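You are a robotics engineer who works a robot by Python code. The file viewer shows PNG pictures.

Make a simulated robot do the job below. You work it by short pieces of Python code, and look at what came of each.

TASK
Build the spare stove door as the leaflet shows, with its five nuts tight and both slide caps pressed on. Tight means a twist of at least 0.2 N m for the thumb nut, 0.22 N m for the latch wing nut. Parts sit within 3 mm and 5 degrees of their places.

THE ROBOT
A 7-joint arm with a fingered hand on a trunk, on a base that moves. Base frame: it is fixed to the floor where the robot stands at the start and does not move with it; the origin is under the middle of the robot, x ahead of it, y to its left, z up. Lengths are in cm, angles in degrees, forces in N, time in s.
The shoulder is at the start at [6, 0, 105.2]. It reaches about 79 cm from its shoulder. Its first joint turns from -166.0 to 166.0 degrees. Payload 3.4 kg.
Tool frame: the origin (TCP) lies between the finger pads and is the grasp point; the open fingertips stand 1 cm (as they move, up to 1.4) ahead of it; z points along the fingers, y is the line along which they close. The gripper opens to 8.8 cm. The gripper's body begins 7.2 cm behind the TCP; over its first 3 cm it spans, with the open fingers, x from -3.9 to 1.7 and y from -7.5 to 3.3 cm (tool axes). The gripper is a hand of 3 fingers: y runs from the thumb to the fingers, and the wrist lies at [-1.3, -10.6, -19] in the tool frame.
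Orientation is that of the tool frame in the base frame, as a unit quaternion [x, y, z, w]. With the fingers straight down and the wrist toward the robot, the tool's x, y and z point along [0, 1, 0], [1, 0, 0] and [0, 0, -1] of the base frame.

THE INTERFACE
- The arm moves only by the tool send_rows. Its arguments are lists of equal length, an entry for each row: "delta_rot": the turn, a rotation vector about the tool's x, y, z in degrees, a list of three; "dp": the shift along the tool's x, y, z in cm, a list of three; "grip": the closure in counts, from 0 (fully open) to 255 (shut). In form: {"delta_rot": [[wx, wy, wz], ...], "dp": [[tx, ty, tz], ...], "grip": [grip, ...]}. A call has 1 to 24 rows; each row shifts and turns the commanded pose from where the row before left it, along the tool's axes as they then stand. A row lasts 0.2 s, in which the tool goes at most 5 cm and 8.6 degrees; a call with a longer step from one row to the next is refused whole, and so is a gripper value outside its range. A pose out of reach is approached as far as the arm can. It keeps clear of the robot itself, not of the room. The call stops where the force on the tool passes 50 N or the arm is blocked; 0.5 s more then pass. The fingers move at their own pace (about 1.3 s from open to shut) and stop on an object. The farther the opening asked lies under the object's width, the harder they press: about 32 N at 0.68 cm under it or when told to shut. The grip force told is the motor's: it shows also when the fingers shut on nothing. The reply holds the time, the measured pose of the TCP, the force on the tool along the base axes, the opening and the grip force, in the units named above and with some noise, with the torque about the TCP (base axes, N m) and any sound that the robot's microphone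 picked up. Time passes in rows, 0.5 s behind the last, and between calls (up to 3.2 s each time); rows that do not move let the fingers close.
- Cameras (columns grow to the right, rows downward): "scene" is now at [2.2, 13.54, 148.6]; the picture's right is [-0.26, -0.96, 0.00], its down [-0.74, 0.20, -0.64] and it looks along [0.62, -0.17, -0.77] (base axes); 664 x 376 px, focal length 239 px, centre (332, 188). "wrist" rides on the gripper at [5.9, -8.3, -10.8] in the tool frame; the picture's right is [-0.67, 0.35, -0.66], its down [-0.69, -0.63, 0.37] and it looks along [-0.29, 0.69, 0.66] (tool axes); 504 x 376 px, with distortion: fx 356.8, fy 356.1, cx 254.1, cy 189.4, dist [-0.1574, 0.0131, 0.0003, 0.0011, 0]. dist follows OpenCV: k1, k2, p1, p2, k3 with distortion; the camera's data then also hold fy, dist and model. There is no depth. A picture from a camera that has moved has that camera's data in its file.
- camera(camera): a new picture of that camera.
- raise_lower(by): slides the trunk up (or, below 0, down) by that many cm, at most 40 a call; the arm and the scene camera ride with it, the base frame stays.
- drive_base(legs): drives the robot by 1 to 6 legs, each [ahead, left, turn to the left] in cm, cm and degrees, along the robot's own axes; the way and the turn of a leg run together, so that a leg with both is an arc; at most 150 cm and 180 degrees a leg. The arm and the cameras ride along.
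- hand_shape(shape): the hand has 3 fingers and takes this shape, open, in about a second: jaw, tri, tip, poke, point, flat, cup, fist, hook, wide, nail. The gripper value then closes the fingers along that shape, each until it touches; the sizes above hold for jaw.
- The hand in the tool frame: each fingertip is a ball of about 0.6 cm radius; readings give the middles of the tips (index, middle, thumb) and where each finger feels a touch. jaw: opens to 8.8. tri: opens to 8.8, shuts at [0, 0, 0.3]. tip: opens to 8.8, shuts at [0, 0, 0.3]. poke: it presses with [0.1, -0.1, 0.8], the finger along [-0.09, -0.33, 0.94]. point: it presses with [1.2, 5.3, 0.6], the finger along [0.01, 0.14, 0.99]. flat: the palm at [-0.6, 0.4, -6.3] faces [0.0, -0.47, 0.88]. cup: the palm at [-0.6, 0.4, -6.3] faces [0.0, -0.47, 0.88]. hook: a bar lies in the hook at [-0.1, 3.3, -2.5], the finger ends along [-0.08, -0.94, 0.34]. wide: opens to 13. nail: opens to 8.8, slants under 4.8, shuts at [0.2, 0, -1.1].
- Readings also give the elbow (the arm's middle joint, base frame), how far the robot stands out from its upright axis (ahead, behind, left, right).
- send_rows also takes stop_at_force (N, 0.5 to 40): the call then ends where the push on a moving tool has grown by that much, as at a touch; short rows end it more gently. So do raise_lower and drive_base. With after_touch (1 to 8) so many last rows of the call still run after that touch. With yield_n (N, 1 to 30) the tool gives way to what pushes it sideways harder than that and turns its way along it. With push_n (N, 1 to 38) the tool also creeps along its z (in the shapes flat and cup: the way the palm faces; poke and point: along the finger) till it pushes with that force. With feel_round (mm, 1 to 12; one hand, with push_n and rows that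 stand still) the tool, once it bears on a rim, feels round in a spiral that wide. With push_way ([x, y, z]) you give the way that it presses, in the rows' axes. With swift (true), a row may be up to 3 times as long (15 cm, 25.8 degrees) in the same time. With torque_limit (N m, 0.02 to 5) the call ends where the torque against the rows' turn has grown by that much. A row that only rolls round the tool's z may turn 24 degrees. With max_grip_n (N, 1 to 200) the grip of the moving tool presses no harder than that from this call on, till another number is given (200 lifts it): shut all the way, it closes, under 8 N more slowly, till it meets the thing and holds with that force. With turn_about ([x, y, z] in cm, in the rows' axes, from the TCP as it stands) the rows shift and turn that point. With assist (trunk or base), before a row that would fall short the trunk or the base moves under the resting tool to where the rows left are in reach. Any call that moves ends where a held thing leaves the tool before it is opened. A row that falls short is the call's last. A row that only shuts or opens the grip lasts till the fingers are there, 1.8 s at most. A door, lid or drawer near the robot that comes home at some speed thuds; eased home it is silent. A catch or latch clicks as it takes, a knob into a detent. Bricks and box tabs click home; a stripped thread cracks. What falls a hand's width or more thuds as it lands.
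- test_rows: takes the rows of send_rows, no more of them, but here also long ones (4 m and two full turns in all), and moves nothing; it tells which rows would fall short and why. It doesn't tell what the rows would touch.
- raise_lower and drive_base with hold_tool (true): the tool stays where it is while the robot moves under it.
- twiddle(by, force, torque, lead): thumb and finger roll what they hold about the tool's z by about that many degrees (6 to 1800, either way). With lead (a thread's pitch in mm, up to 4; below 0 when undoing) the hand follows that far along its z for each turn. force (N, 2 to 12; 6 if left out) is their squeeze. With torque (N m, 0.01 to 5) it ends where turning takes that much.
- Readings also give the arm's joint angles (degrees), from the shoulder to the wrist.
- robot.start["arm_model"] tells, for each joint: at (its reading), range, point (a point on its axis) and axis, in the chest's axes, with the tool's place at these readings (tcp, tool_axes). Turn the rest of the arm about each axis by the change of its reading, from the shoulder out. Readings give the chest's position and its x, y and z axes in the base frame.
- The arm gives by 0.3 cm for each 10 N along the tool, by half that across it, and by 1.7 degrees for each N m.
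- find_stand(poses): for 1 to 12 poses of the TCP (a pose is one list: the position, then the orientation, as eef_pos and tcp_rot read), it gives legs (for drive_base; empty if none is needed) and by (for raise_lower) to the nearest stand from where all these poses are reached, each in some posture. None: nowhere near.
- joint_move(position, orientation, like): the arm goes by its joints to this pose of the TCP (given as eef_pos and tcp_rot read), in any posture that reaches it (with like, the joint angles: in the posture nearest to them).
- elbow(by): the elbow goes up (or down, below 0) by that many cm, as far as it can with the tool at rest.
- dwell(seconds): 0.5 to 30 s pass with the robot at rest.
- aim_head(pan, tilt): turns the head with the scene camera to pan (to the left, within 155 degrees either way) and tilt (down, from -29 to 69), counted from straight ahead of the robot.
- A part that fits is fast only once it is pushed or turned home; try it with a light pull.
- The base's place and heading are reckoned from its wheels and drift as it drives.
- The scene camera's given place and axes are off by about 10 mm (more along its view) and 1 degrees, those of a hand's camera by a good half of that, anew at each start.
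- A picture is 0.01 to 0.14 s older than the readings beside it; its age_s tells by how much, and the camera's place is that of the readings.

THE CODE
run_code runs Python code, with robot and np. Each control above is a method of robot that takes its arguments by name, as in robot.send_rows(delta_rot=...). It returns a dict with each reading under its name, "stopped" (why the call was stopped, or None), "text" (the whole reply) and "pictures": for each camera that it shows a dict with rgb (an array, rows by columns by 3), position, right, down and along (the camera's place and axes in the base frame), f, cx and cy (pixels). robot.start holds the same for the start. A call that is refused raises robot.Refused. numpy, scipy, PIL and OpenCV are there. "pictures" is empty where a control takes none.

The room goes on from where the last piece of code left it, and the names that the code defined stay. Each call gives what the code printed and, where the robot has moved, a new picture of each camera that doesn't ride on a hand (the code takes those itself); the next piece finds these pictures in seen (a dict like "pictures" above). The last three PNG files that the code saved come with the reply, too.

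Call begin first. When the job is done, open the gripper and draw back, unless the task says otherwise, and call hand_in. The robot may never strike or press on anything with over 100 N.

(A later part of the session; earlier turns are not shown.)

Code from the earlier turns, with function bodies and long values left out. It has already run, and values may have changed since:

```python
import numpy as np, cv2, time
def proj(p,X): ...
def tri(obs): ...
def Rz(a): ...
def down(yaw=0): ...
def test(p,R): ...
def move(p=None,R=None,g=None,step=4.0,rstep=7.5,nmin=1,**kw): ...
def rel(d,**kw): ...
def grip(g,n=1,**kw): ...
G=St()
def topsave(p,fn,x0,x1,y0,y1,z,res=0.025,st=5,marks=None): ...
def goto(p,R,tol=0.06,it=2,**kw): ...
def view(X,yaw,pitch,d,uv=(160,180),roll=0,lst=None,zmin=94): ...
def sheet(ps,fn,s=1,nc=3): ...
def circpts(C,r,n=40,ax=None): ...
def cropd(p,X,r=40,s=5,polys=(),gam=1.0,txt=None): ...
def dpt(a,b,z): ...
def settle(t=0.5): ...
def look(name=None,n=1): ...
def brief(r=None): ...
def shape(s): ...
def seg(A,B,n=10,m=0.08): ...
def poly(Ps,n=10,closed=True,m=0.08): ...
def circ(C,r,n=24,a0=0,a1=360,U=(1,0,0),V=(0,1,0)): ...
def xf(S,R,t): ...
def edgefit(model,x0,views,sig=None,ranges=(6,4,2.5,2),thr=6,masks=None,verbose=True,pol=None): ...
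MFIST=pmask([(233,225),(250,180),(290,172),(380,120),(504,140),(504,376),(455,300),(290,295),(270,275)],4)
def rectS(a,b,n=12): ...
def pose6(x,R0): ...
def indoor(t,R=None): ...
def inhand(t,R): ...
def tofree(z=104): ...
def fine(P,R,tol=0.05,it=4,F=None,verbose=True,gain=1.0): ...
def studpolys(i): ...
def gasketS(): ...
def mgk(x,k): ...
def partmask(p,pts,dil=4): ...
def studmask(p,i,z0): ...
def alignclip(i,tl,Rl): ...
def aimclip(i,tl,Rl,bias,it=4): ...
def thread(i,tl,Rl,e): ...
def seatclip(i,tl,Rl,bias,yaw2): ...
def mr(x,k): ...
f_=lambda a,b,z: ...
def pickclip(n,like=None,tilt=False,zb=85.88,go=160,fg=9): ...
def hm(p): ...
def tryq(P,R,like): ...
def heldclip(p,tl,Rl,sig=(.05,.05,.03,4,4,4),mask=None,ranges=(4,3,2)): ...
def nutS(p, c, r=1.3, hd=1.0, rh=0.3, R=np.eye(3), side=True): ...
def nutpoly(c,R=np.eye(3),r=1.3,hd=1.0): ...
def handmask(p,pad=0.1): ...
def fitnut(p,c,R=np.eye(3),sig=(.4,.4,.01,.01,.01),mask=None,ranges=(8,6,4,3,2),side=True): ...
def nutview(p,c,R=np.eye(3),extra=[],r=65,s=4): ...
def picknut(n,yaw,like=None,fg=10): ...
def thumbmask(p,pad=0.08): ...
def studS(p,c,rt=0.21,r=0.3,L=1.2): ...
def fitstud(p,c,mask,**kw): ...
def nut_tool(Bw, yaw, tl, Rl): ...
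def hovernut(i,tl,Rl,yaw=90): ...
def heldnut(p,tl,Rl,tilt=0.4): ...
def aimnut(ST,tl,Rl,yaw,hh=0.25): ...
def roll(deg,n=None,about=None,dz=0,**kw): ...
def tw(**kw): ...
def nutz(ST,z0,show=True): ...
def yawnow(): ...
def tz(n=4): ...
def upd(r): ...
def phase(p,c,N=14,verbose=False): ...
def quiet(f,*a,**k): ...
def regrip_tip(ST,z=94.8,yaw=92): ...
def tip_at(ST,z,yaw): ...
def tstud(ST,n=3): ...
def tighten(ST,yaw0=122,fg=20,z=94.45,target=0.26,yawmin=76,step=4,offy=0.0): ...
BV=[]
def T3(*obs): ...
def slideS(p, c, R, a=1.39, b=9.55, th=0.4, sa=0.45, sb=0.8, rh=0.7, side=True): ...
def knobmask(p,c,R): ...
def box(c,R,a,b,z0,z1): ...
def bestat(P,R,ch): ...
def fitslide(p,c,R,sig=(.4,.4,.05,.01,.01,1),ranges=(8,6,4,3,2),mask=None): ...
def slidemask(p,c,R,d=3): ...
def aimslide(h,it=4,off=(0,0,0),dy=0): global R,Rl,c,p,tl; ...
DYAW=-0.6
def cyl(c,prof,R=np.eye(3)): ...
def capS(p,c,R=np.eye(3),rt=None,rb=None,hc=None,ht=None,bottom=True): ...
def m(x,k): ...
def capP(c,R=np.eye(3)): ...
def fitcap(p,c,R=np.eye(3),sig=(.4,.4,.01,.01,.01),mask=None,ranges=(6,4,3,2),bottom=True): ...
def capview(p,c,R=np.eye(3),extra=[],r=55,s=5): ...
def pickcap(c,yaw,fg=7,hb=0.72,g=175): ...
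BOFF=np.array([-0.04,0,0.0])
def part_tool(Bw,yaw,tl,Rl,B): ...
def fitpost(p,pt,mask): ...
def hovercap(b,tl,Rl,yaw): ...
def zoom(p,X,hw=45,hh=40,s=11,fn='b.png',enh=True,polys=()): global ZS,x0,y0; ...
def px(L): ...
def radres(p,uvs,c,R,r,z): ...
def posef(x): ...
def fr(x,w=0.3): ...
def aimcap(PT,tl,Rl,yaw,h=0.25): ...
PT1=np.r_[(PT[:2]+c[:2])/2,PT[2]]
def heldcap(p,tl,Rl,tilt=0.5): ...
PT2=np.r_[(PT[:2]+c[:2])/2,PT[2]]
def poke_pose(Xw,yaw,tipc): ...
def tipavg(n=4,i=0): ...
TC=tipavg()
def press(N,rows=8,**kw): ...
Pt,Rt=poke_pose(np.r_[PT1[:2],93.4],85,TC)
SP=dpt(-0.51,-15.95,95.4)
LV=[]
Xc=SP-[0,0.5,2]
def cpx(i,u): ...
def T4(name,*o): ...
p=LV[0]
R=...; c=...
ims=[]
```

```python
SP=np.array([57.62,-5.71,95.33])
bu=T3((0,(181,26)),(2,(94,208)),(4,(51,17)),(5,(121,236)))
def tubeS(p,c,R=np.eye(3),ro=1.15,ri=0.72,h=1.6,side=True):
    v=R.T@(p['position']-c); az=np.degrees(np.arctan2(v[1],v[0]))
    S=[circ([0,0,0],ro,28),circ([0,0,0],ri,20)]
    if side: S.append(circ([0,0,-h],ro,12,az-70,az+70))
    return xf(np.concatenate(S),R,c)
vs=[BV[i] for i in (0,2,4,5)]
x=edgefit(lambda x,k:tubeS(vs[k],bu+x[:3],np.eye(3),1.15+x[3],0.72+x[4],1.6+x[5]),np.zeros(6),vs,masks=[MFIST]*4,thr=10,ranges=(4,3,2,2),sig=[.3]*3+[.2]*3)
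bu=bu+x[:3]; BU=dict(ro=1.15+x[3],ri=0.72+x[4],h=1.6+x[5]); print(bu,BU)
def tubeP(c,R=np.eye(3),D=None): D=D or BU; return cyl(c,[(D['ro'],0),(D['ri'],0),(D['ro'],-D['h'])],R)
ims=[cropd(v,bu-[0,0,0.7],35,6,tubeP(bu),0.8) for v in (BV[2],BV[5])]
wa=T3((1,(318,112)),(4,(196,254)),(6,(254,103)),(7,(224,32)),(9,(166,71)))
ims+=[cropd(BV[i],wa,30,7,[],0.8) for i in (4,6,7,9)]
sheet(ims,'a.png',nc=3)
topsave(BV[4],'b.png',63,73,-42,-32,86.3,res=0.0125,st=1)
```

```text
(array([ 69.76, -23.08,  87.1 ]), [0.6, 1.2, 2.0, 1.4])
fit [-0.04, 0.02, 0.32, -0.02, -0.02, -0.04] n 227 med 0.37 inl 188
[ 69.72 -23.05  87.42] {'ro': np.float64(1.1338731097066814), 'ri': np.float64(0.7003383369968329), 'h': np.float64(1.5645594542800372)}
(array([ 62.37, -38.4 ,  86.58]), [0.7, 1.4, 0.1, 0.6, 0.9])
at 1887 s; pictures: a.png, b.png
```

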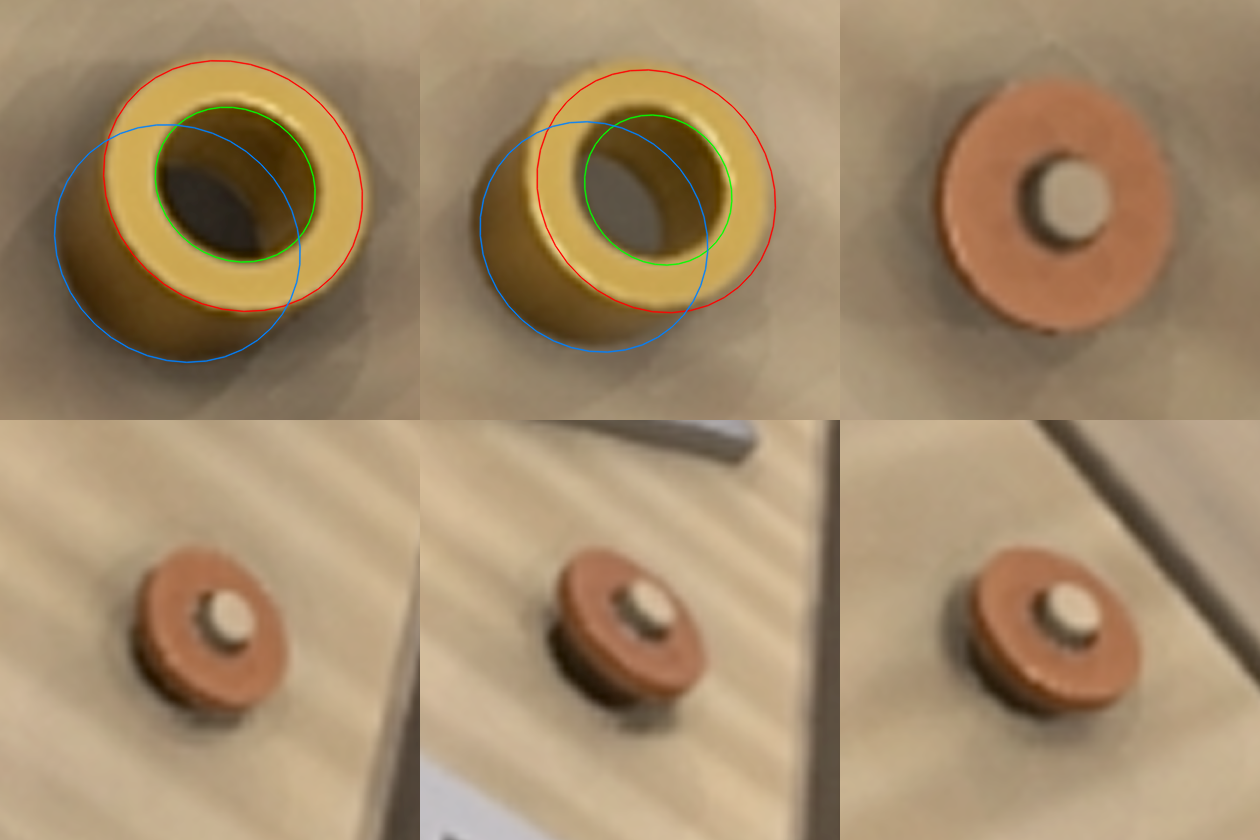

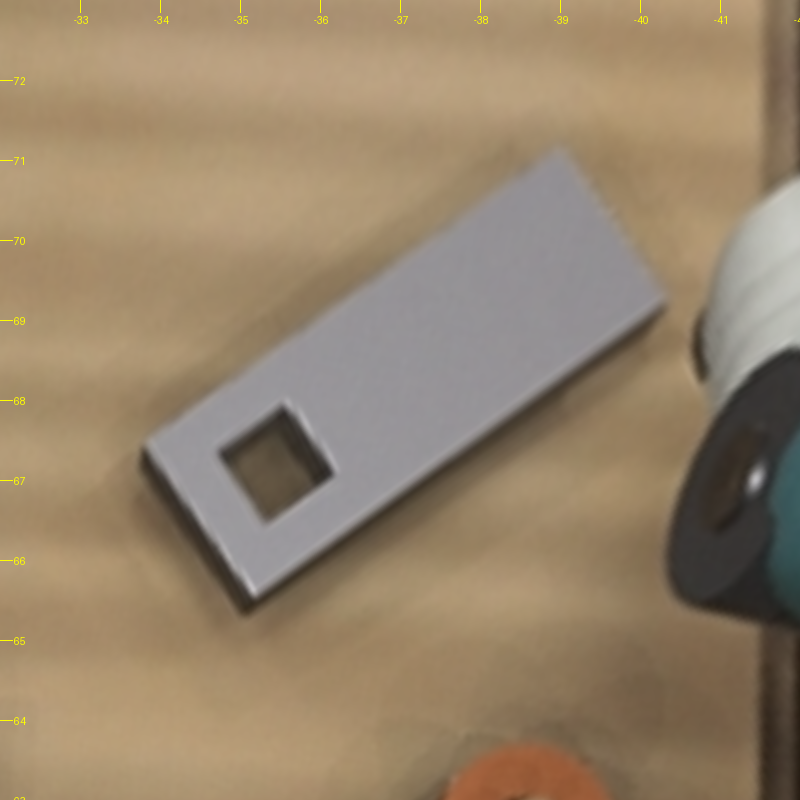

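```python
BU=dict(ro=1.14,ri=0.70,h=1.58); bu[2]=87.46
def fittube(p,c,R=np.eye(3),D=None,sig=(.4,.4,.01,.01,.01),mask=None,ranges=(6,4,3,2),side=True):
    D=D or BU; piv=np.array([0,0,-D['h']/2]); pw=c+R@piv
    def ps(x): Rn=pose6(np.r_[x,0],R); return pw+x[:3]-Rn@piv,Rn
    x=edgefit(lambda x,k:tubeS(p,*ps(x),side=side,**D),np.zeros(5),[p],masks=[thumbmask(p) if mask is None else mask],thr=10,sig=sig,ranges=ranges)
    return ps(x)
def tubeview(p,c,R=np.eye(3),D=None,extra=[],r=60,s=4.5): D=D or BU; return cropd(p,c-[0,0,D['h']/2],r,s,tubeP(c,R,D)+extra,0.85)
tofree(105); shape('tri')
c=bu+BOFF; Rt=down(-38); off=np.array([0,0.03,0.28+0.9-BU['h']])
assert tryq(c+[-4,2,17],Rt,np.array([10,35,-10,70,-10,40,20.]))
print(test(c,Rt)[:30])
grip(155); goto(c-Rt@off+[0,0,3],Rt,step=2.5,it=1); p=look(n=2); print(G.q)
c,_=fittube(p,c); a=tubeview(p,c)
r=move(c-Rt@off+[0,0,0.15],Rt,step=0.4,stop_at_force=2.5); assert not r['stopped']
settle(); fine(c-Rt@off,Rt,it=2,tol=0.08,F=2.5)
p=look(); c,_=fittube(p,c,ranges=(4,3,2)); print('in tool',G.R.T@(c-G.p),G.r.get('touch'))
grip(255,max_grip_n=7); brief()
p=look(); c,R=fittube(p,c,sig=(.3,.3,.03,2,2)); b=tubeview(p,c,R); tl,Rl=inhand(c,R)
rel([0,0,2],step=0.5); p=look(); c,R=fittube(p,G.p+G.R@tl,G.R@Rl,sig=(.1,.1,.03,3,3),ranges=(4,3,2)); tl,Rl=inhand(c,R)
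print('in hand',tl,Rl[:,2]); sheet([a,b,tubeview(p,c,R)],'a.png')
```

```text
want [12. 47. -9. 44. -7. 55. 24.] 0.0
p [ 65.79 -21.08 104.55] | ft_force: [0.2, 0.2, 0.5] | torque: [0.02, -0.03, 0.01] | finger_gap: 8.1 | finger_force: 0.0 | fingertips: [[0.7, 4.89, 0.18], [-0.7, 4.99, 0.29], [0.15, -4.96, 0.12]] | joint angles: [12.0, 47.8, -10.5, 42.8, -6.1, 55.1, 23.3]
every row is in reach
fingerti
[ 14.4  70.5 -10.4  29.2  -5.4  46.2  26. ]
fit [0.01, -0.03, 0.0, -0.0, -0.0] n 55 med 0.29 inl 55
fine 1 err [0.1  0.02 0.01] 0.16
fit [-0.01, 0.01, 0.0, -0.0, -0.0] n 57 med 0.36 inl 55
in tool [-0.06 -0.03 -0.45] None
p [ 69.74 -23.05  87.02] | ft_force: [-0.3, 0.7, 1.0] | mean force: [0.03, -0.02, 0.23] | torque: [0.0, 0.01, 0.01] | finger_gap: 1.62 | finger_force: 4.9 | fingertips: [[0.86, 1.35, 0.26], [-0.67, 1.39, 0.35], [0.13, -1.46, 0.16]] | touch: [[0.47, 0.85, 0.26], [-0.63, 1.07, 0.38], [-0.01, -1.11, 0.35]] | joint angles: [14.2, 73.3, -10.8, 29.7, -5.6, 43.2, 27.1] | joints allow a turn about the tool's z of: [10.0, -30.0]
fit [-0.02, -0.16, 0.0, 0.73, -0.43] n 36 med 0.13 inl 35
fit [-0.02, 0.01, -0.01, -1.88, 1.66] n 38 med 0.18 inl 35
in hand [-0.18  0.03 -0.44] [ 0.03  0.   -1.  ]
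at 1907 s; pictures: scene, a.png
```

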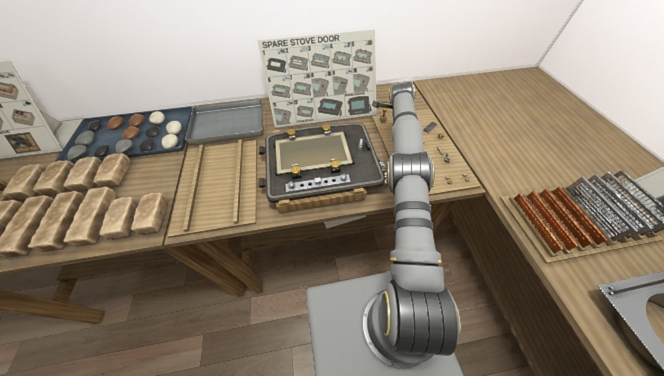

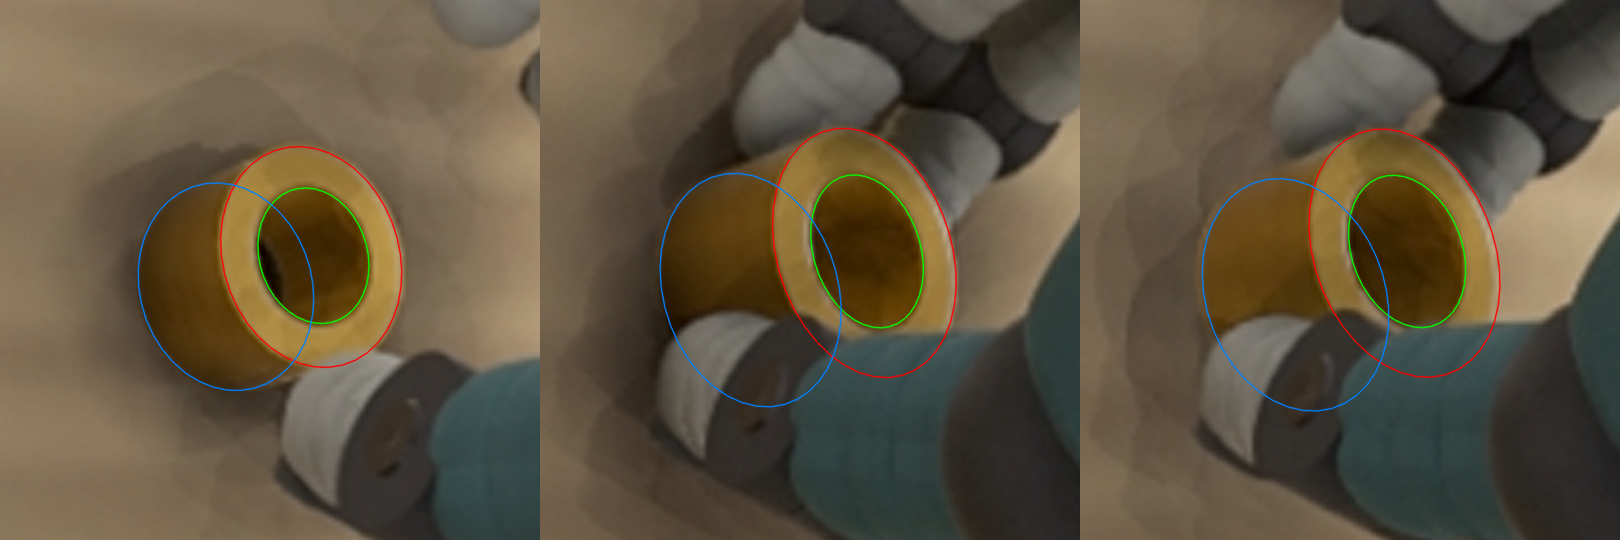

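```python
BB=np.array([0,0,-BU['h']])
def heldtube(p,tl,Rl,D=None,tilt=1.0,**kw):
    c,R=fittube(p,G.p+G.R@tl,G.R@Rl,D=D,sig=(.1,.1,.02,tilt,tilt),ranges=(4,3,2),**kw); tl,Rl=inhand(c,R); print('in hand',tl,Rl[:,2]); return c,R,tl,Rl
def fitsp(p,pt,mask):
    x=edgefit(lambda x,k:circ(pt+x,0.29,20),np.zeros(3),[p],masks=[mask],thr=10,sig=(.3,.3,.005),ranges=(5,3,2)); return pt+x
move(G.p+[-2,0,6],G.R,step=1.5); move([64,-20,102],G.R,step=2.5)
Pt,Rt=part_tool(SP+[0,0,4],0,tl,Rl,BB); print(test(Pt,Rt)[:40]); move(Pt+[0,0,1.5],Rt,step=2.5); print(G.q)
out=[];ims=[]
for yw in (25,5):
    Pt,Rt=part_tool(SP+[0,0,1.9],yw,tl,Rl,BB); move(Pt,Rt,step=1.0,rstep=5); p=look(n=2); print(G.q)
    c,R,tl,Rl=heldtube(p,tl,Rl); s=fitsp(p,SP,handmask(p)|partmask(p,tubeP(c,R),1)); out.append(s-SP)
    ims.append(cropd(p,SP+[0,0,0.8],85,4.5,tubeP(c,R)+[circpts(s,0.29),circpts(s-[0,0,3.95],0.65)],0.8))
sheet(ims,'a.png',nc=2); print(out)
```

```text
every row is in reach
fingertips at the 
[ 17.1  17.3   9.3  94.5   7.8  32.  -13.7]
[ 32.4  27.   22.9  89.6  22.2  38.3 -52.7]
fit [-0.01, 0.03, 0.0, 1.15, 0.1] n 38 med 0.27 inl 33
in hand [-0.16  0.03 -0.44] [ 0.01 -0.   -1.  ]
fit [0.06, 0.01, 0.0] n 13 med 0.11 inl 11
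[ 18.8  21.1  10.7  96.1  11.8  28.  -23.6]
fit [-0.03, -0.04, -0.0, -0.52, 0.22] n 38 med 0.18 inl 35
in hand [-0.19  0.01 -0.44] [ 0.02  0.   -1.  ]
fit [0.0, -0.03, 0.0] n 14 med 0.09 inl 13
[array([0.06, 0.01, 0.  ]), array([ 0.  , -0.03,  0.  ])]
at 1917 s; pictures: scene, a.png
```

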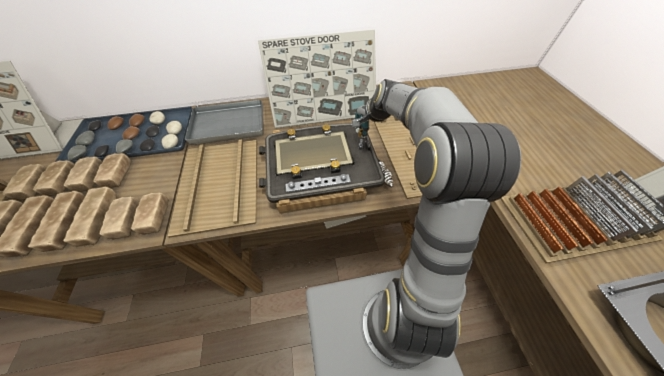

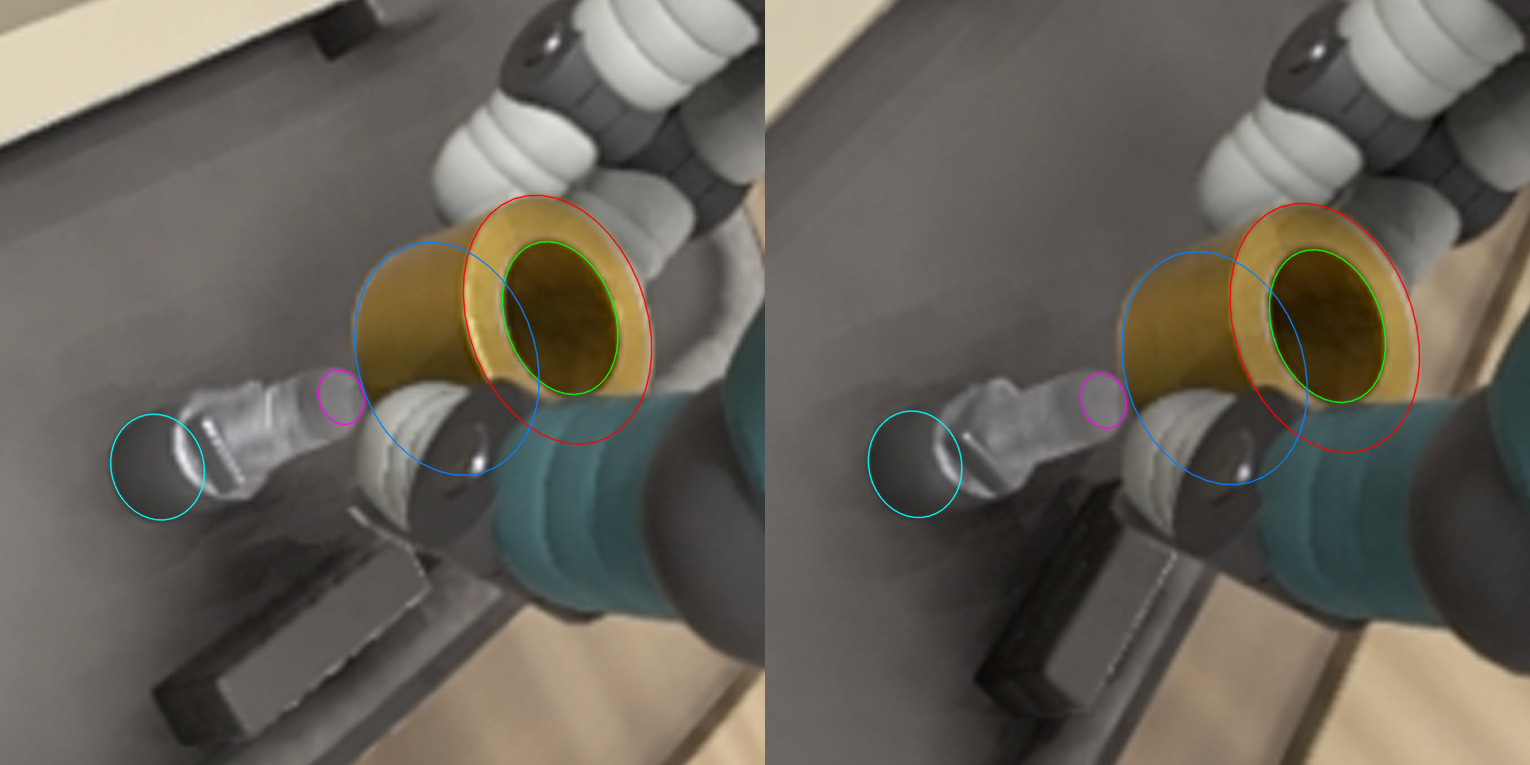

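```python
SP=SP+np.mean(out,0)
def aimtube(Bw,yaw,D,B,it=3,tol=0.05,F=2.5,**kw):
    global tl,Rl,c,R,p
    for k in range(it):
        Pt,Rt=part_tool(Bw,yaw,tl,Rl,B); r=move(Pt,Rt,step=0.4,rstep=3,stop_at_force=F); settle(); p=look()
        c,R,tl,Rl=heldtube(p,tl,Rl,D,**kw); e=c+R@B-Bw; print('err',e)
        if np.abs(e[:2]).max()<tol or r['stopped']: break
aimtube(SP+[0,0,0.3],5,BU,BB,it=2,tol=0.1)
aimtube(np.r_[SP[:2],93.75],5,BU,BB)
z0=G.p[2]; r=rel([0,0,-2.45],step=0.15,stop_at_force=2.5); settle(); print(z0-G.p[2]); brief()
p=look(); c,R,tl,Rl=heldtube(p,tl,Rl,tilt=2); print(c,c+R@BB); sheet([tubeview(p,c,R,r=90,s=4)],'a.png',nc=1)
```

```text
fit [0.02, -0.02, -0.0, 0.01, 0.8] n 41 med 0.18 inl 36
in hand [-0.22  0.03 -0.44] [ 0.02  0.01 -1.  ]
err [-0.   -0.02  0.02]
fit [-0.02, 0.03, -0.0, -0.48, -0.48] n 41 med 0.14 inl 39
in hand [-0.18  0.01 -0.44] [ 0.03  0.01 -1.  ]
err [-0.08  0.02  0.04]
fit [0.02, 0.01, 0.0, -0.05, -0.2] n 41 med 0.15 inl 37
in hand [-0.17  0.03 -0.44] [ 0.03  0.   -1.  ]
err [ 0.05 -0.05 -0.05]
fit [0.02, -0.06, 0.0, 0.05, 0.69] n 41 med 0.15 inl 37
in hand [-0.24  0.06 -0.44] [ 0.03  0.02 -1.  ]
err [ 0.09  0.09 -0.02]
STOPPED: stopped in row 17: the force on the tool changed by as much as was asked; the commanded pose now lies on the row's line, as far along as the tool got
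2.216188425919384
p [57.6  -5.39 92.66] | ft_force: [-0.5, 0.6, -1.4] | mean force: [-0.08, 0.09, 0.06] | torque: [0.0, 0.02, 0.01] | finger_gap: 1.39 | finger_force: 7.1 | fingertips: [[0.75, 0.99, 0.21], [-0.75, 1.14, 0.38], [0.07, -1.1, 0.27]] | touch: [[0.64, 0.7, 0.18], [-0.43, 0.98, 0.66], [0.03, -0.98, 0.17]] | joint angles: [22.0, 26.9, 14.1, 99.8, 15.3, 19.2, -28.8]
fit [-0.05, -0.08, -0.0, -1.07, 3.05] n 25 med 0.23 inl 22
in hand [-0.3   0.04 -0.44] [ 0.04  0.07 -1.  ]
[57.67 -5.7  93.09] [57.57 -5.72 91.51]
at 1930 s; pictures: scene, a.png
```

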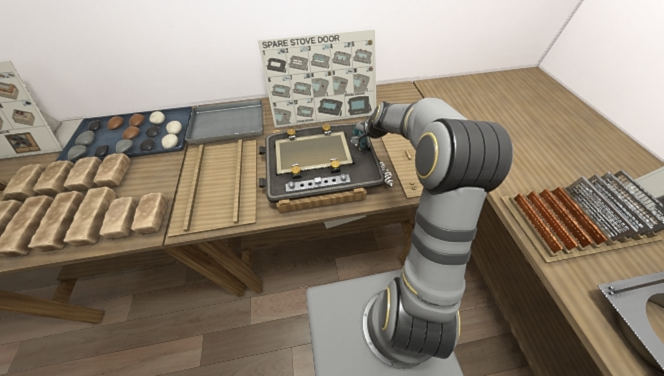

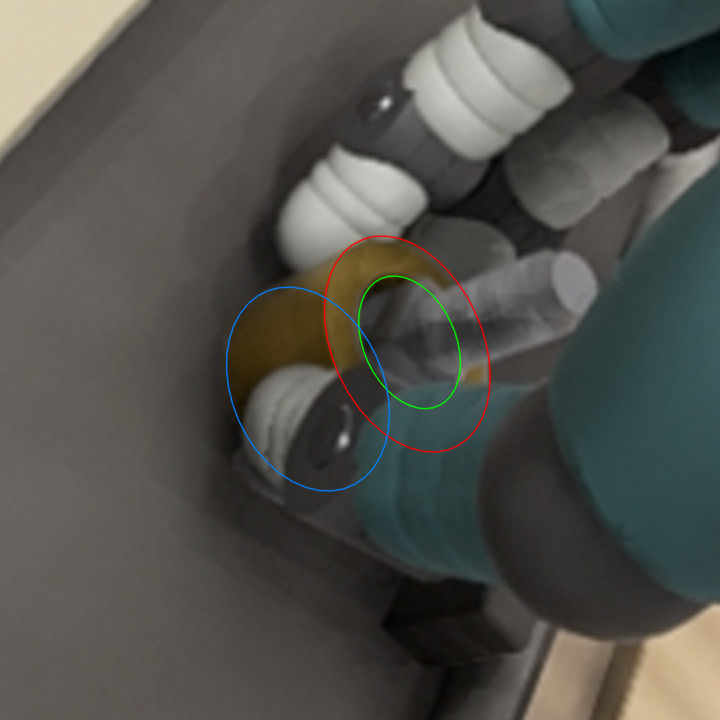

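```python
grip(155); rel([0,0,4.5],step=0.7); settle()
p=look(n=3); c,R=fittube(p,np.r_[SP[:2],92.97],sig=(.03,.03,.3,1,1),ranges=(4,3,2),mask=thumbmask(p)|partmask(p,cyl(SP,[(0.42,0),(0.66,-1.8),(0.66,-2.3)]),1)); print(c,R[:,2]); a=tubeview(p,c,R,r=80,s=4.5)
# tongue model
def tongueS(p,c,R,w=1.15,l0=1.3,l1=5.0,sq=0.52,th=0.5,side=True):
    # c: centre of the square hole on the top face; local -y points to the free end
    S=[poly([[-w,l0,0],[w,l0,0],[w,-l1,0],[-w,-l1,0]],10),rectS(sq,sq,4)]
    if side:
        v=R.T@(p['position']-c)
        if v[0]>w+2: S.append(seg([w,l0,-th],[w,-l1,-th],8))
        if v[0]<-w-2: S.append(seg([-w,l0,-th],[-w,-l1,-th],8))
        if v[1]>l0+2: S.append(seg([-w,l0,-th],[w,l0,-th],4))
        if v[1]<-l1-2: S.append(seg([-w,-l1,-th],[w,-l1,-th],4))
    return xf(np.concatenate(S),R,c)
def tongueP(c,R,D=None):
    D=D or TG; w,l0,l1,sq,th=[D[k] for k in('w','l0','l1','sq','th')]
    return [np.array(P)@R.T+c for P in ([[-w,l0,0],[w,l0,0],[w,-l1,0],[-w,-l1,0],[-w,l0,0]],[[-sq,sq,0],[sq,sq,0],[sq,-sq,0],[-sq,-sq,0],[-sq,sq,0]],[[-w,l0,-th],[w,l0,-th],[w,-l1,-th],[-w,-l1,-th],[-w,l0,-th]])]
vs=[BV[i] for i in (1,3,4,5,6)]; c0=np.array([67.2,-35.42,86.35]); R0=Rz(35.5)
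def m(x,k): return tongueS(vs[k],c0+x[:3],Rz(35.5+x[3]),1.13+x[4],1.25+x[5],5.1+x[6],0.52+x[7],0.5+x[8])
x=edgefit(m,np.zeros(9),vs,masks=[MFIST]*5,thr=10,ranges=(3,2,2),sig=[.3,.3,.3,2,.1,.1,.1,.1,.1])
tg=c0+x[:3]; tgyaw=35.5+x[3]; TG=dict(w=1.13+x[4],l0=1.25+x[5],l1=5.1+x[6],sq=0.52+x[7],th=0.5+x[8]); print(tg,tgyaw,TG)
sheet([a]+[cropd(BV[i],tg+Rz(tgyaw)@[0,-2,0],60,6,tongueP(tg,Rz(tgyaw)),0.8) for i in (3,4,5)],'a.png',nc=2)
```

```text
fit [0.01, 0.02, 0.12, -0.34, -0.42] n 29 med 0.07 inl 29
[57.66 -5.7  93.09] [-0.01  0.01  1.  ]
Traceback (most recent call last):
  File "code184", line 19, in <module>
    x=edgefit(m,np.zeros(9),vs,masks=[MFIST]*5,thr=10,ranges=(3,2,2),sig=[.3,.3,.3,2,.1,.1,.1,.1,.1])
ValueError: operands could not be broadcast together with shapes (60,2) (68,2)
at 1935 s; pictures: scene
```

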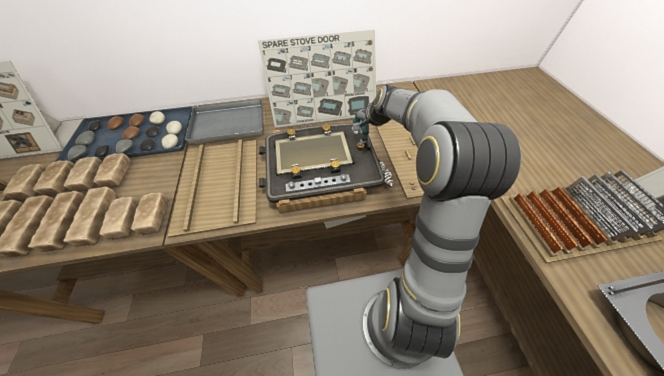

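```python
def tongueS(v,c,R,w=1.15,l0=1.3,l1=5.0,sq=0.52,th=0.5,side=True):
    S=[poly([[-w,l0,0],[w,l0,0],[w,-l1,0],[-w,-l1,0]],10),rectS(sq,sq,4)]
    if side:
        if v[0]>4: S.append(seg([w,l0,-th],[w,-l1,-th],8))
        if v[0]<-4: S.append(seg([-w,l0,-th],[-w,-l1,-th],8))
        if v[1]>4: S.append(seg([-w,l0,-th],[w,l0,-th],4))
        if v[1]<-8: S.append(seg([-w,-l1,-th],[w,-l1,-th],4))
    return xf(np.concatenate(S),R,c)
def m(x,k): return tongueS(R0.T@(vs[k]['position']-c0),c0+x[:3],Rz(35.5+x[3]),1.13+x[4],1.25+x[5],5.1+x[6],0.52+x[7],0.5+x[8])
x=edgefit(m,np.zeros(9),vs,masks=[MFIST]*5,thr=10,ranges=(3,2,2),sig=[.3,.3,.3,2,.1,.1,.1,.1,.1])
tg=c0+x[:3]; tgyaw=35.5+x[3]; TG=dict(w=1.13+x[4],l0=1.25+x[5],l1=5.1+x[6],sq=0.52+x[7],th=0.5+x[8]); print(tg,tgyaw,TG)
sheet([a]+[cropd(BV[i],tg+Rz(tgyaw)@[0,-2,0],60,6,tongueP(tg,Rz(tgyaw)),0.8) for i in (3,4,5)],'a.png',nc=2)
```

```text
fit [-0.03, -0.03, -0.04, -0.18, 0.05, -0.02, 0.12, 0.01, -0.06] n 326 med 0.24 inl 299
[ 67.17 -35.45  86.31] 35.32008080948771 {'w': np.float64(1.1826839737672326), 'l0': np.float64(1.226592246889466), 'l1': np.float64(5.221011332578469), 'sq': np.float64(0.5252536132513361), 'th': np.float64(0.4413680257519967)}
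at 1935 s; pictures: a.png
```

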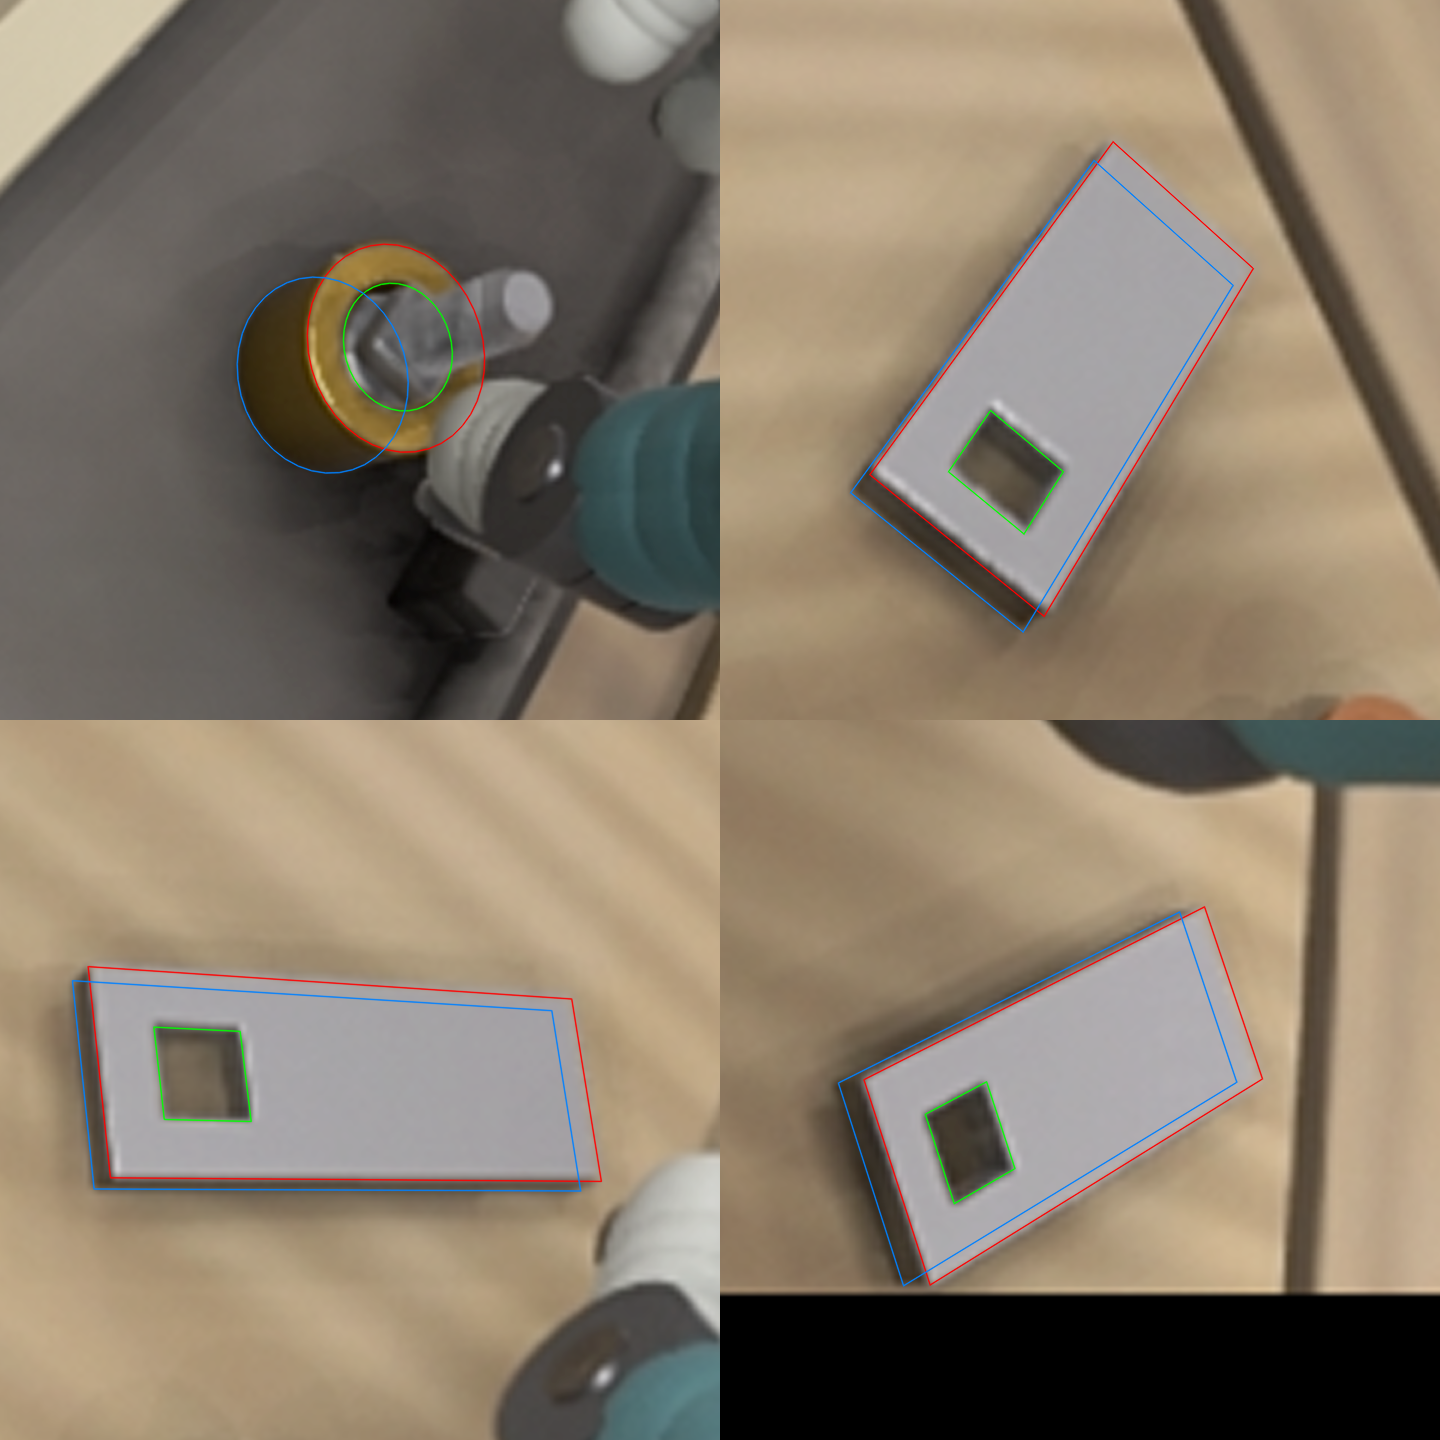

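```python
TG=dict(w=1.19,l0=1.21,l1=5.2,sq=0.525,th=0.46)
gp=tg+Rz(tgyaw)@[0,-2.15,0.6]
for ch in ((11,-8,105.15),(12,-11,105.15),(8,-11,105.15)):
    print(ch,bestat(gp,down(tgyaw),ch),bestat(SP+[0,-2.15,-1.3],down(0),ch),bestat(SP+[0,0,-0.5],down(60),ch),bestat(SP+[0,0,-0.5],down(-60),ch))
tofree(106); move([50,-10,108],down(10),step=3)
r=upd(robot.drive_base(legs=[[11.5,-10,0]])); print(r['robot x, y, heading'],r['stopped'],G.p)
```

```text
(11, -8, 105.15) (32, array([ 40.,  71.,  -0.,  34.,  39.,  69., -88.]), array([ 26., -17., 111.])) (18, array([ 16.,   2.,  14., 129.,   4.,  11.,  -5.]), array([ 11.,  -1., 131.])) (36, array([   0.,   15.,  -13.,  111.,   51.,   53., -104.]), array([ 16.,  -2., 129.])) (32, array([-11.,  13.,   8., 115., -48.,  55., 107.]), array([ 15.,   1., 130.]))
(12, -11, 105.15) (53, array([ 38.,  59.,  -1.,  55.,  42.,  61., -93.]), array([ 25., -16., 116.])) (16, array([ 32.,   0.,  36., 131., -13.,  11.,  16.]), array([ 10.,  -1., 131.])) (32, array([   4.,   12.,   -4.,  115., -131.,  -48.,   80.]), array([ 15.,  -2., 130.])) (33, array([-13.,  13.,  10., 114., -48.,  58., 111.]), array([ 15.,   2., 130.]))
(8, -11, 105.15) (25, array([ 36.,  75.,  -0.,  27.,  38.,  69., -82.]), array([ 27., -16., 109.])) (25, array([ -1.,   8.,   2., 122., -10.,  13.,  12.]), array([ 13.,  -1., 131.])) (42, array([  0.,  20.,  -8., 105.,  49.,  51., -98.]), array([ 18.,  -1., 129.])) (43, array([-20.,  20.,   1., 104., -45.,  58., 106.]), array([ 18.,   3., 129.]))
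(chest moved) [11.71 -9.78 -0.05]
[11.98, -10.96, 0.3] None [ 61.64 -19.47 108.23]
at 1939 s; pictures: scene
```

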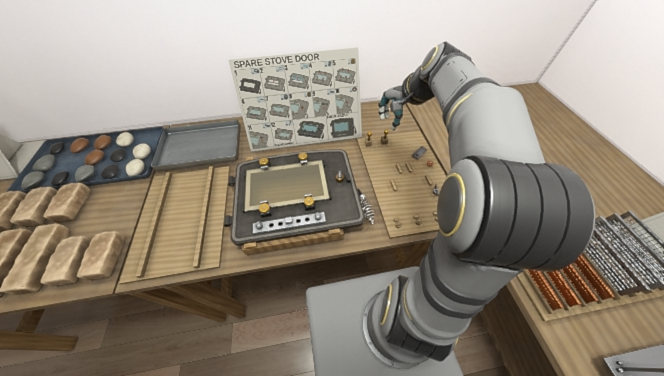

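```python
shape('nail'); grip(140); brief()
def fittongue(p,c,R,sig=(.4,.4,.01,.01,.01,2),ranges=(6,4,3,2),mask=None,thr=10):
    piv=np.array([0,-2.15,-0.23]); pw=c+R@piv; v=R.T@(p['position']-c)
    def ps(x): Rn=pose6(x,R); return pw+x[:3]-Rn@piv,Rn
    x=edgefit(lambda x,k:tongueS(v,*ps(x),**TG),np.zeros(6),[p],masks=[handmask(p) if mask is None else mask],thr=thr,sig=sig,ranges=ranges)
    return ps(x)
def tongueview(p,c,R,r=95,s=3.5,extra=[]): return cropd(p,c+R@[0,-1.6,0],r,s,tongueP(c,R)+extra,0.85)
Rt=down(tgyaw); gp=tg+Rz(tgyaw)@[0,-2.15,0]
print(test(gp+[0,0,0.6],Rt)[:40])
move(gp+[-2,1,13],Rt,step=3); goto(gp+[0,0,4],Rt,it=1); print(G.q)
p=look(n=2); c,R=fittongue(p,tg,Rz(tgyaw),ranges=(8,6,4,3,2)); print(c,np.degrees(np.arctan2(R[1,0],R[0,0])))
sheet([tongueview(p,c,R,r=120,s=4)],'a.png',nc=1); brief()
```

```text
p [ 61.72 -19.43 108.16] | ft_force: [0.5, -0.2, 0.3] | mean force: [-0.09, 0.16, 0.12] | torque: [0.01, 0.0, -0.02] | finger_gap: 3.94 | finger_force: 0.2 | fingertips: [[0.13, 2.44, -1.06], [-0.78, -0.29, -4.07], [-0.04, -2.77, -1.05]] | joint angles: [29.2, 2.7, 9.3, 100.7, 23.7, 45.9, -41.6] | joints allow a turn about the tool's z of: [140.0, -90.0]
every row is in reach
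fingertips at the 
[ 42.8  58.2   8.2  50.7  31.9  64.  -86.5]
fit [0.08, 0.16, 0.0, 0.0, -0.0, 0.11] n 56 med 0.3 inl 53
[ 67.25 -35.3   86.32] 35.43135418713836
p [ 68.45 -37.17  90.37] | ft_force: [0.0, 0.4, 0.4] | mean force: [0.33, -0.14, 0.02] | torque: [0.01, -0.02, 0.02] | finger_gap: 3.94 | finger_force: 0.0 | fingertips: [[0.13, 2.6, -1.0], [-0.78, -0.29, -4.07], [-0.04, -2.77, -1.05]] | joint angles: [42.8, 58.2, 8.2, 50.7, 31.9, 64.1, -86.5]
at 1947 s; pictures: scene, a.png
```

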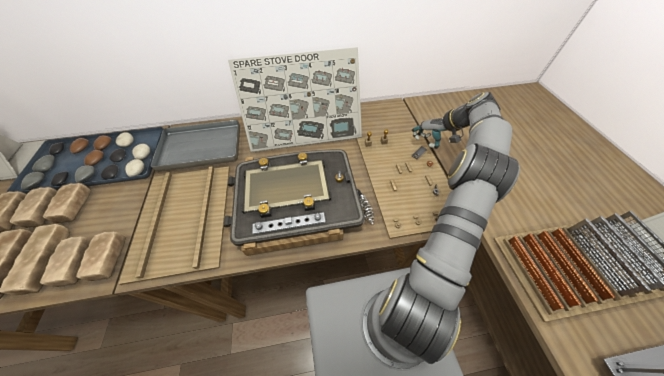

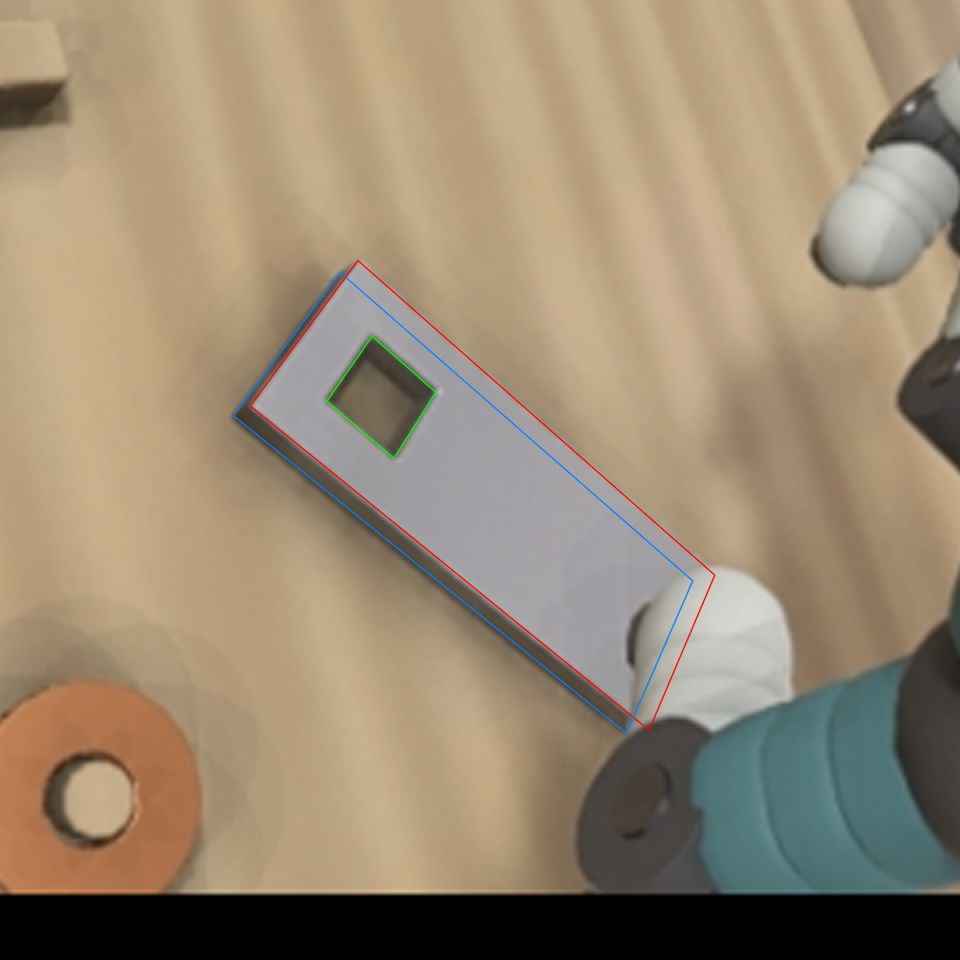

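```python
tgyaw=np.degrees(np.arctan2(R[1,0],R[0,0])); Rt=down(tgyaw); grip(152)
mid=(tipavg(3,0)+tipavg(3,2))/2; print(mid,G.r['finger_gap'])
P=c+R@[0,-2.15,0]-Rt@np.r_[mid[:2],0]; P[2]=86.5
move(P,Rt,step=0.6,stop_at_force=2.5); settle(); fine(P,Rt,it=3,tol=0.05)
p=look(); c,R=fittongue(p,c,R,ranges=(4,3,2)); print('com in tool',G.R.T@(c+R@[0,-2.15,0]-G.p),mid)
r=rel([0,0,-1.4],step=0.12,stop_at_force=2.5); settle(); brief()
p=look(); sheet([tongueview(p,c,R,r=120,s=4)],'a.png',nc=1)
```

```text
[ 0.08  0.03 -1.19] 3.69
fine 2 err [ 0.05 -0.08 -0.04] 0.14
fit [-0.03, -0.03, 0.0, 0.0, -0.0, 0.28] n 47 med 0.25 inl 42
com in tool [ 0.16 -0.01  0.14] [ 0.08  0.03 -1.19]
STOPPED: stopped in row 12: the force on the tool changed by as much as was asked; the commanded pose now lies on the row's line, as far along as the tool got
p [ 68.53 -37.12  85.46] | ft_force: [0.5, 0.0, 3.0] | mean force: [0.64, 0.08, 2.11] | torque: [0.01, -0.05, 0.02] | finger_gap: 3.56 | finger_force: 0.1 | fingertips: [[0.18, 2.29, -0.97], [-0.84, -0.31, -3.91], [0.05, -2.4, -1.25]] | touch: [[0.36, 2.09, -0.37], -, -] | joint angles: [43.2, 62.9, 9.1, 51.6, 32.4, 59.4, -90.0]
at 1961 s; pictures: scene, a.png
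```

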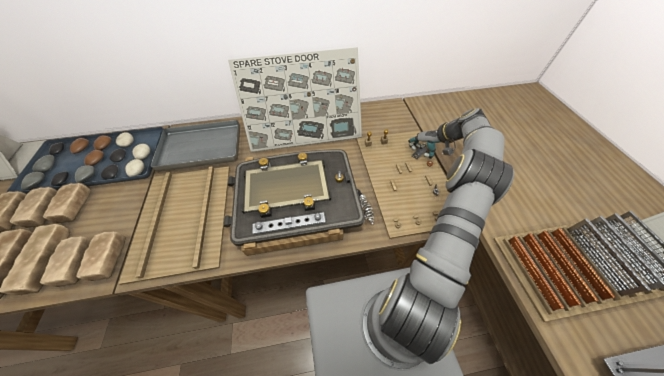

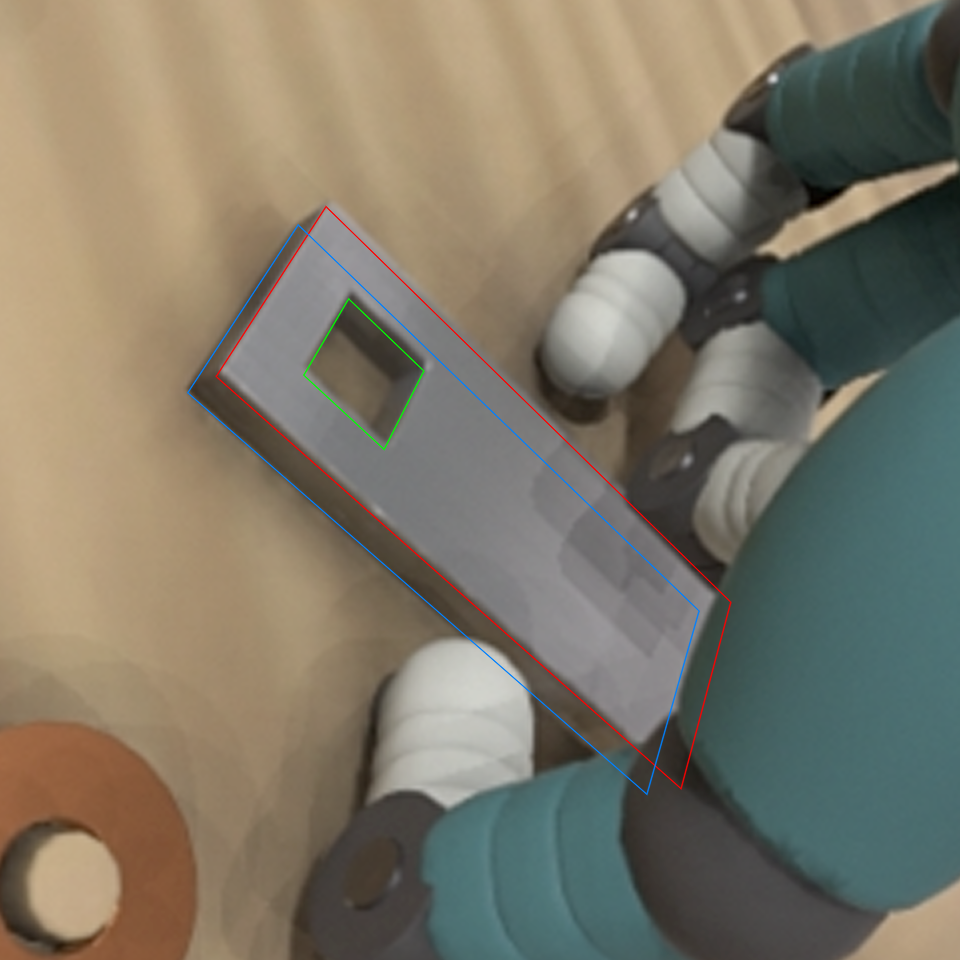

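```python
G.g=255
r=upd(robot.send_rows(delta_rot=[[0,0,0]]*2,dp=[[0,0,0]]*2,grip=[152,152],push_n=3)); G.g=152; brief()
r=upd(robot.send_rows(delta_rot=[[0,0,0]]*3,dp=[[0,0,0]]*3,grip=[255]*3,push_n=3,max_grip_n=5)); G.g=255; brief()
p=look(); c,R=fittongue(p,c,R,sig=(.3,.3,.1,3,3,4),ranges=(8,6,4,3,2)); a=tongueview(p,c,R,r=110); tl,Rl=inhand(c,R); print(tl,Rl)
rel([0,0,1.0],step=0.5); settle(); brief()
p=look(); c,R=fittongue(p,G.p+G.R@tl,G.R@Rl,sig=(.2,.2,.2,5,5,4),ranges=(8,6,4,3,2)); tl,Rl=inhand(c,R); print(tl,Rl,c)
sheet([a,tongueview(p,c,R,r=110)],'a.png',nc=2)
```

```text
p [ 68.49 -37.09  85.42] | ft_force: [-0.7, -0.3, 2.8] | mean force: [-0.72, -0.34, 2.51] | torque: [0.02, -0.02, 0.02] | finger_gap: 3.62 | finger_force: 0.0 | fingertips: [[0.08, 2.39, -1.09], [-0.84, -0.31, -3.91], [0.05, -2.4, -1.25]] | touch: [[0.37, 2.09, -0.42], -, -] | joint angles: [43.2, 62.9, 9.1, 51.7, 32.4, 59.4, -90.0] | joints allow a turn about the tool's z of: [150.0, -10.0]
p [ 68.5  -37.13  85.36] | ft_force: [-0.4, 1.0, 3.4] | mean force: [0.02, 0.42, 3.04] | torque: [0.01, -0.01, 0.03] | finger_gap: 2.03 | finger_force: 4.8 | fingertips: [[0.26, 1.5, -1.12], [-0.8, -0.31, -4.69], [0.29, -1.68, -1.15]] | touch: [[0.2, 1.11, -0.77], -, [0.14, -1.34, -0.97]] | joint angles: [43.2, 63.0, 9.1, 51.6, 32.3, 59.4, -90.0] | joints allow a turn about the tool's z of: [150.0, -10.0]
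fit [-0.01, 0.06, 0.05, 0.76, -0.54, -0.17] n 43 med 0.21 inl 40
[ 2.26  0.02 -1.01] [[ 0.    1.   -0.  ]
 [ 1.   -0.   -0.02]
 [-0.02 -0.   -1.  ]]
p [ 68.53 -37.09  86.15] | ft_force: [-0.4, -0.2, 0.1] | mean force: [-0.2, 0.1, -0.47] | torque: [-0.03, 0.0, 0.03] | finger_gap: 1.96 | finger_force: 5.4 | fingertips: [[0.26, 1.5, -1.12], [-0.77, -0.19, -4.86], [0.25, -1.64, -1.15]] | touch: [[-0.04, 1.05, -0.86], -, [-0.15, -1.35, -0.5]] | joint angles: [43.2, 62.0, 9.1, 51.9, 32.2, 59.9, -89.5]
fit [0.1, -0.04, -0.27, -7.2, -1.75, -2.65] n 35 med 0.15 inl 27
[ 2.19  0.18 -0.48] [[-0.05  0.99  0.12]
 [ 1.    0.04  0.03]
 [ 0.03  0.12 -0.99]] [ 67.4  -35.2   86.63]
at 1966 s; pictures: scene, a.png
```

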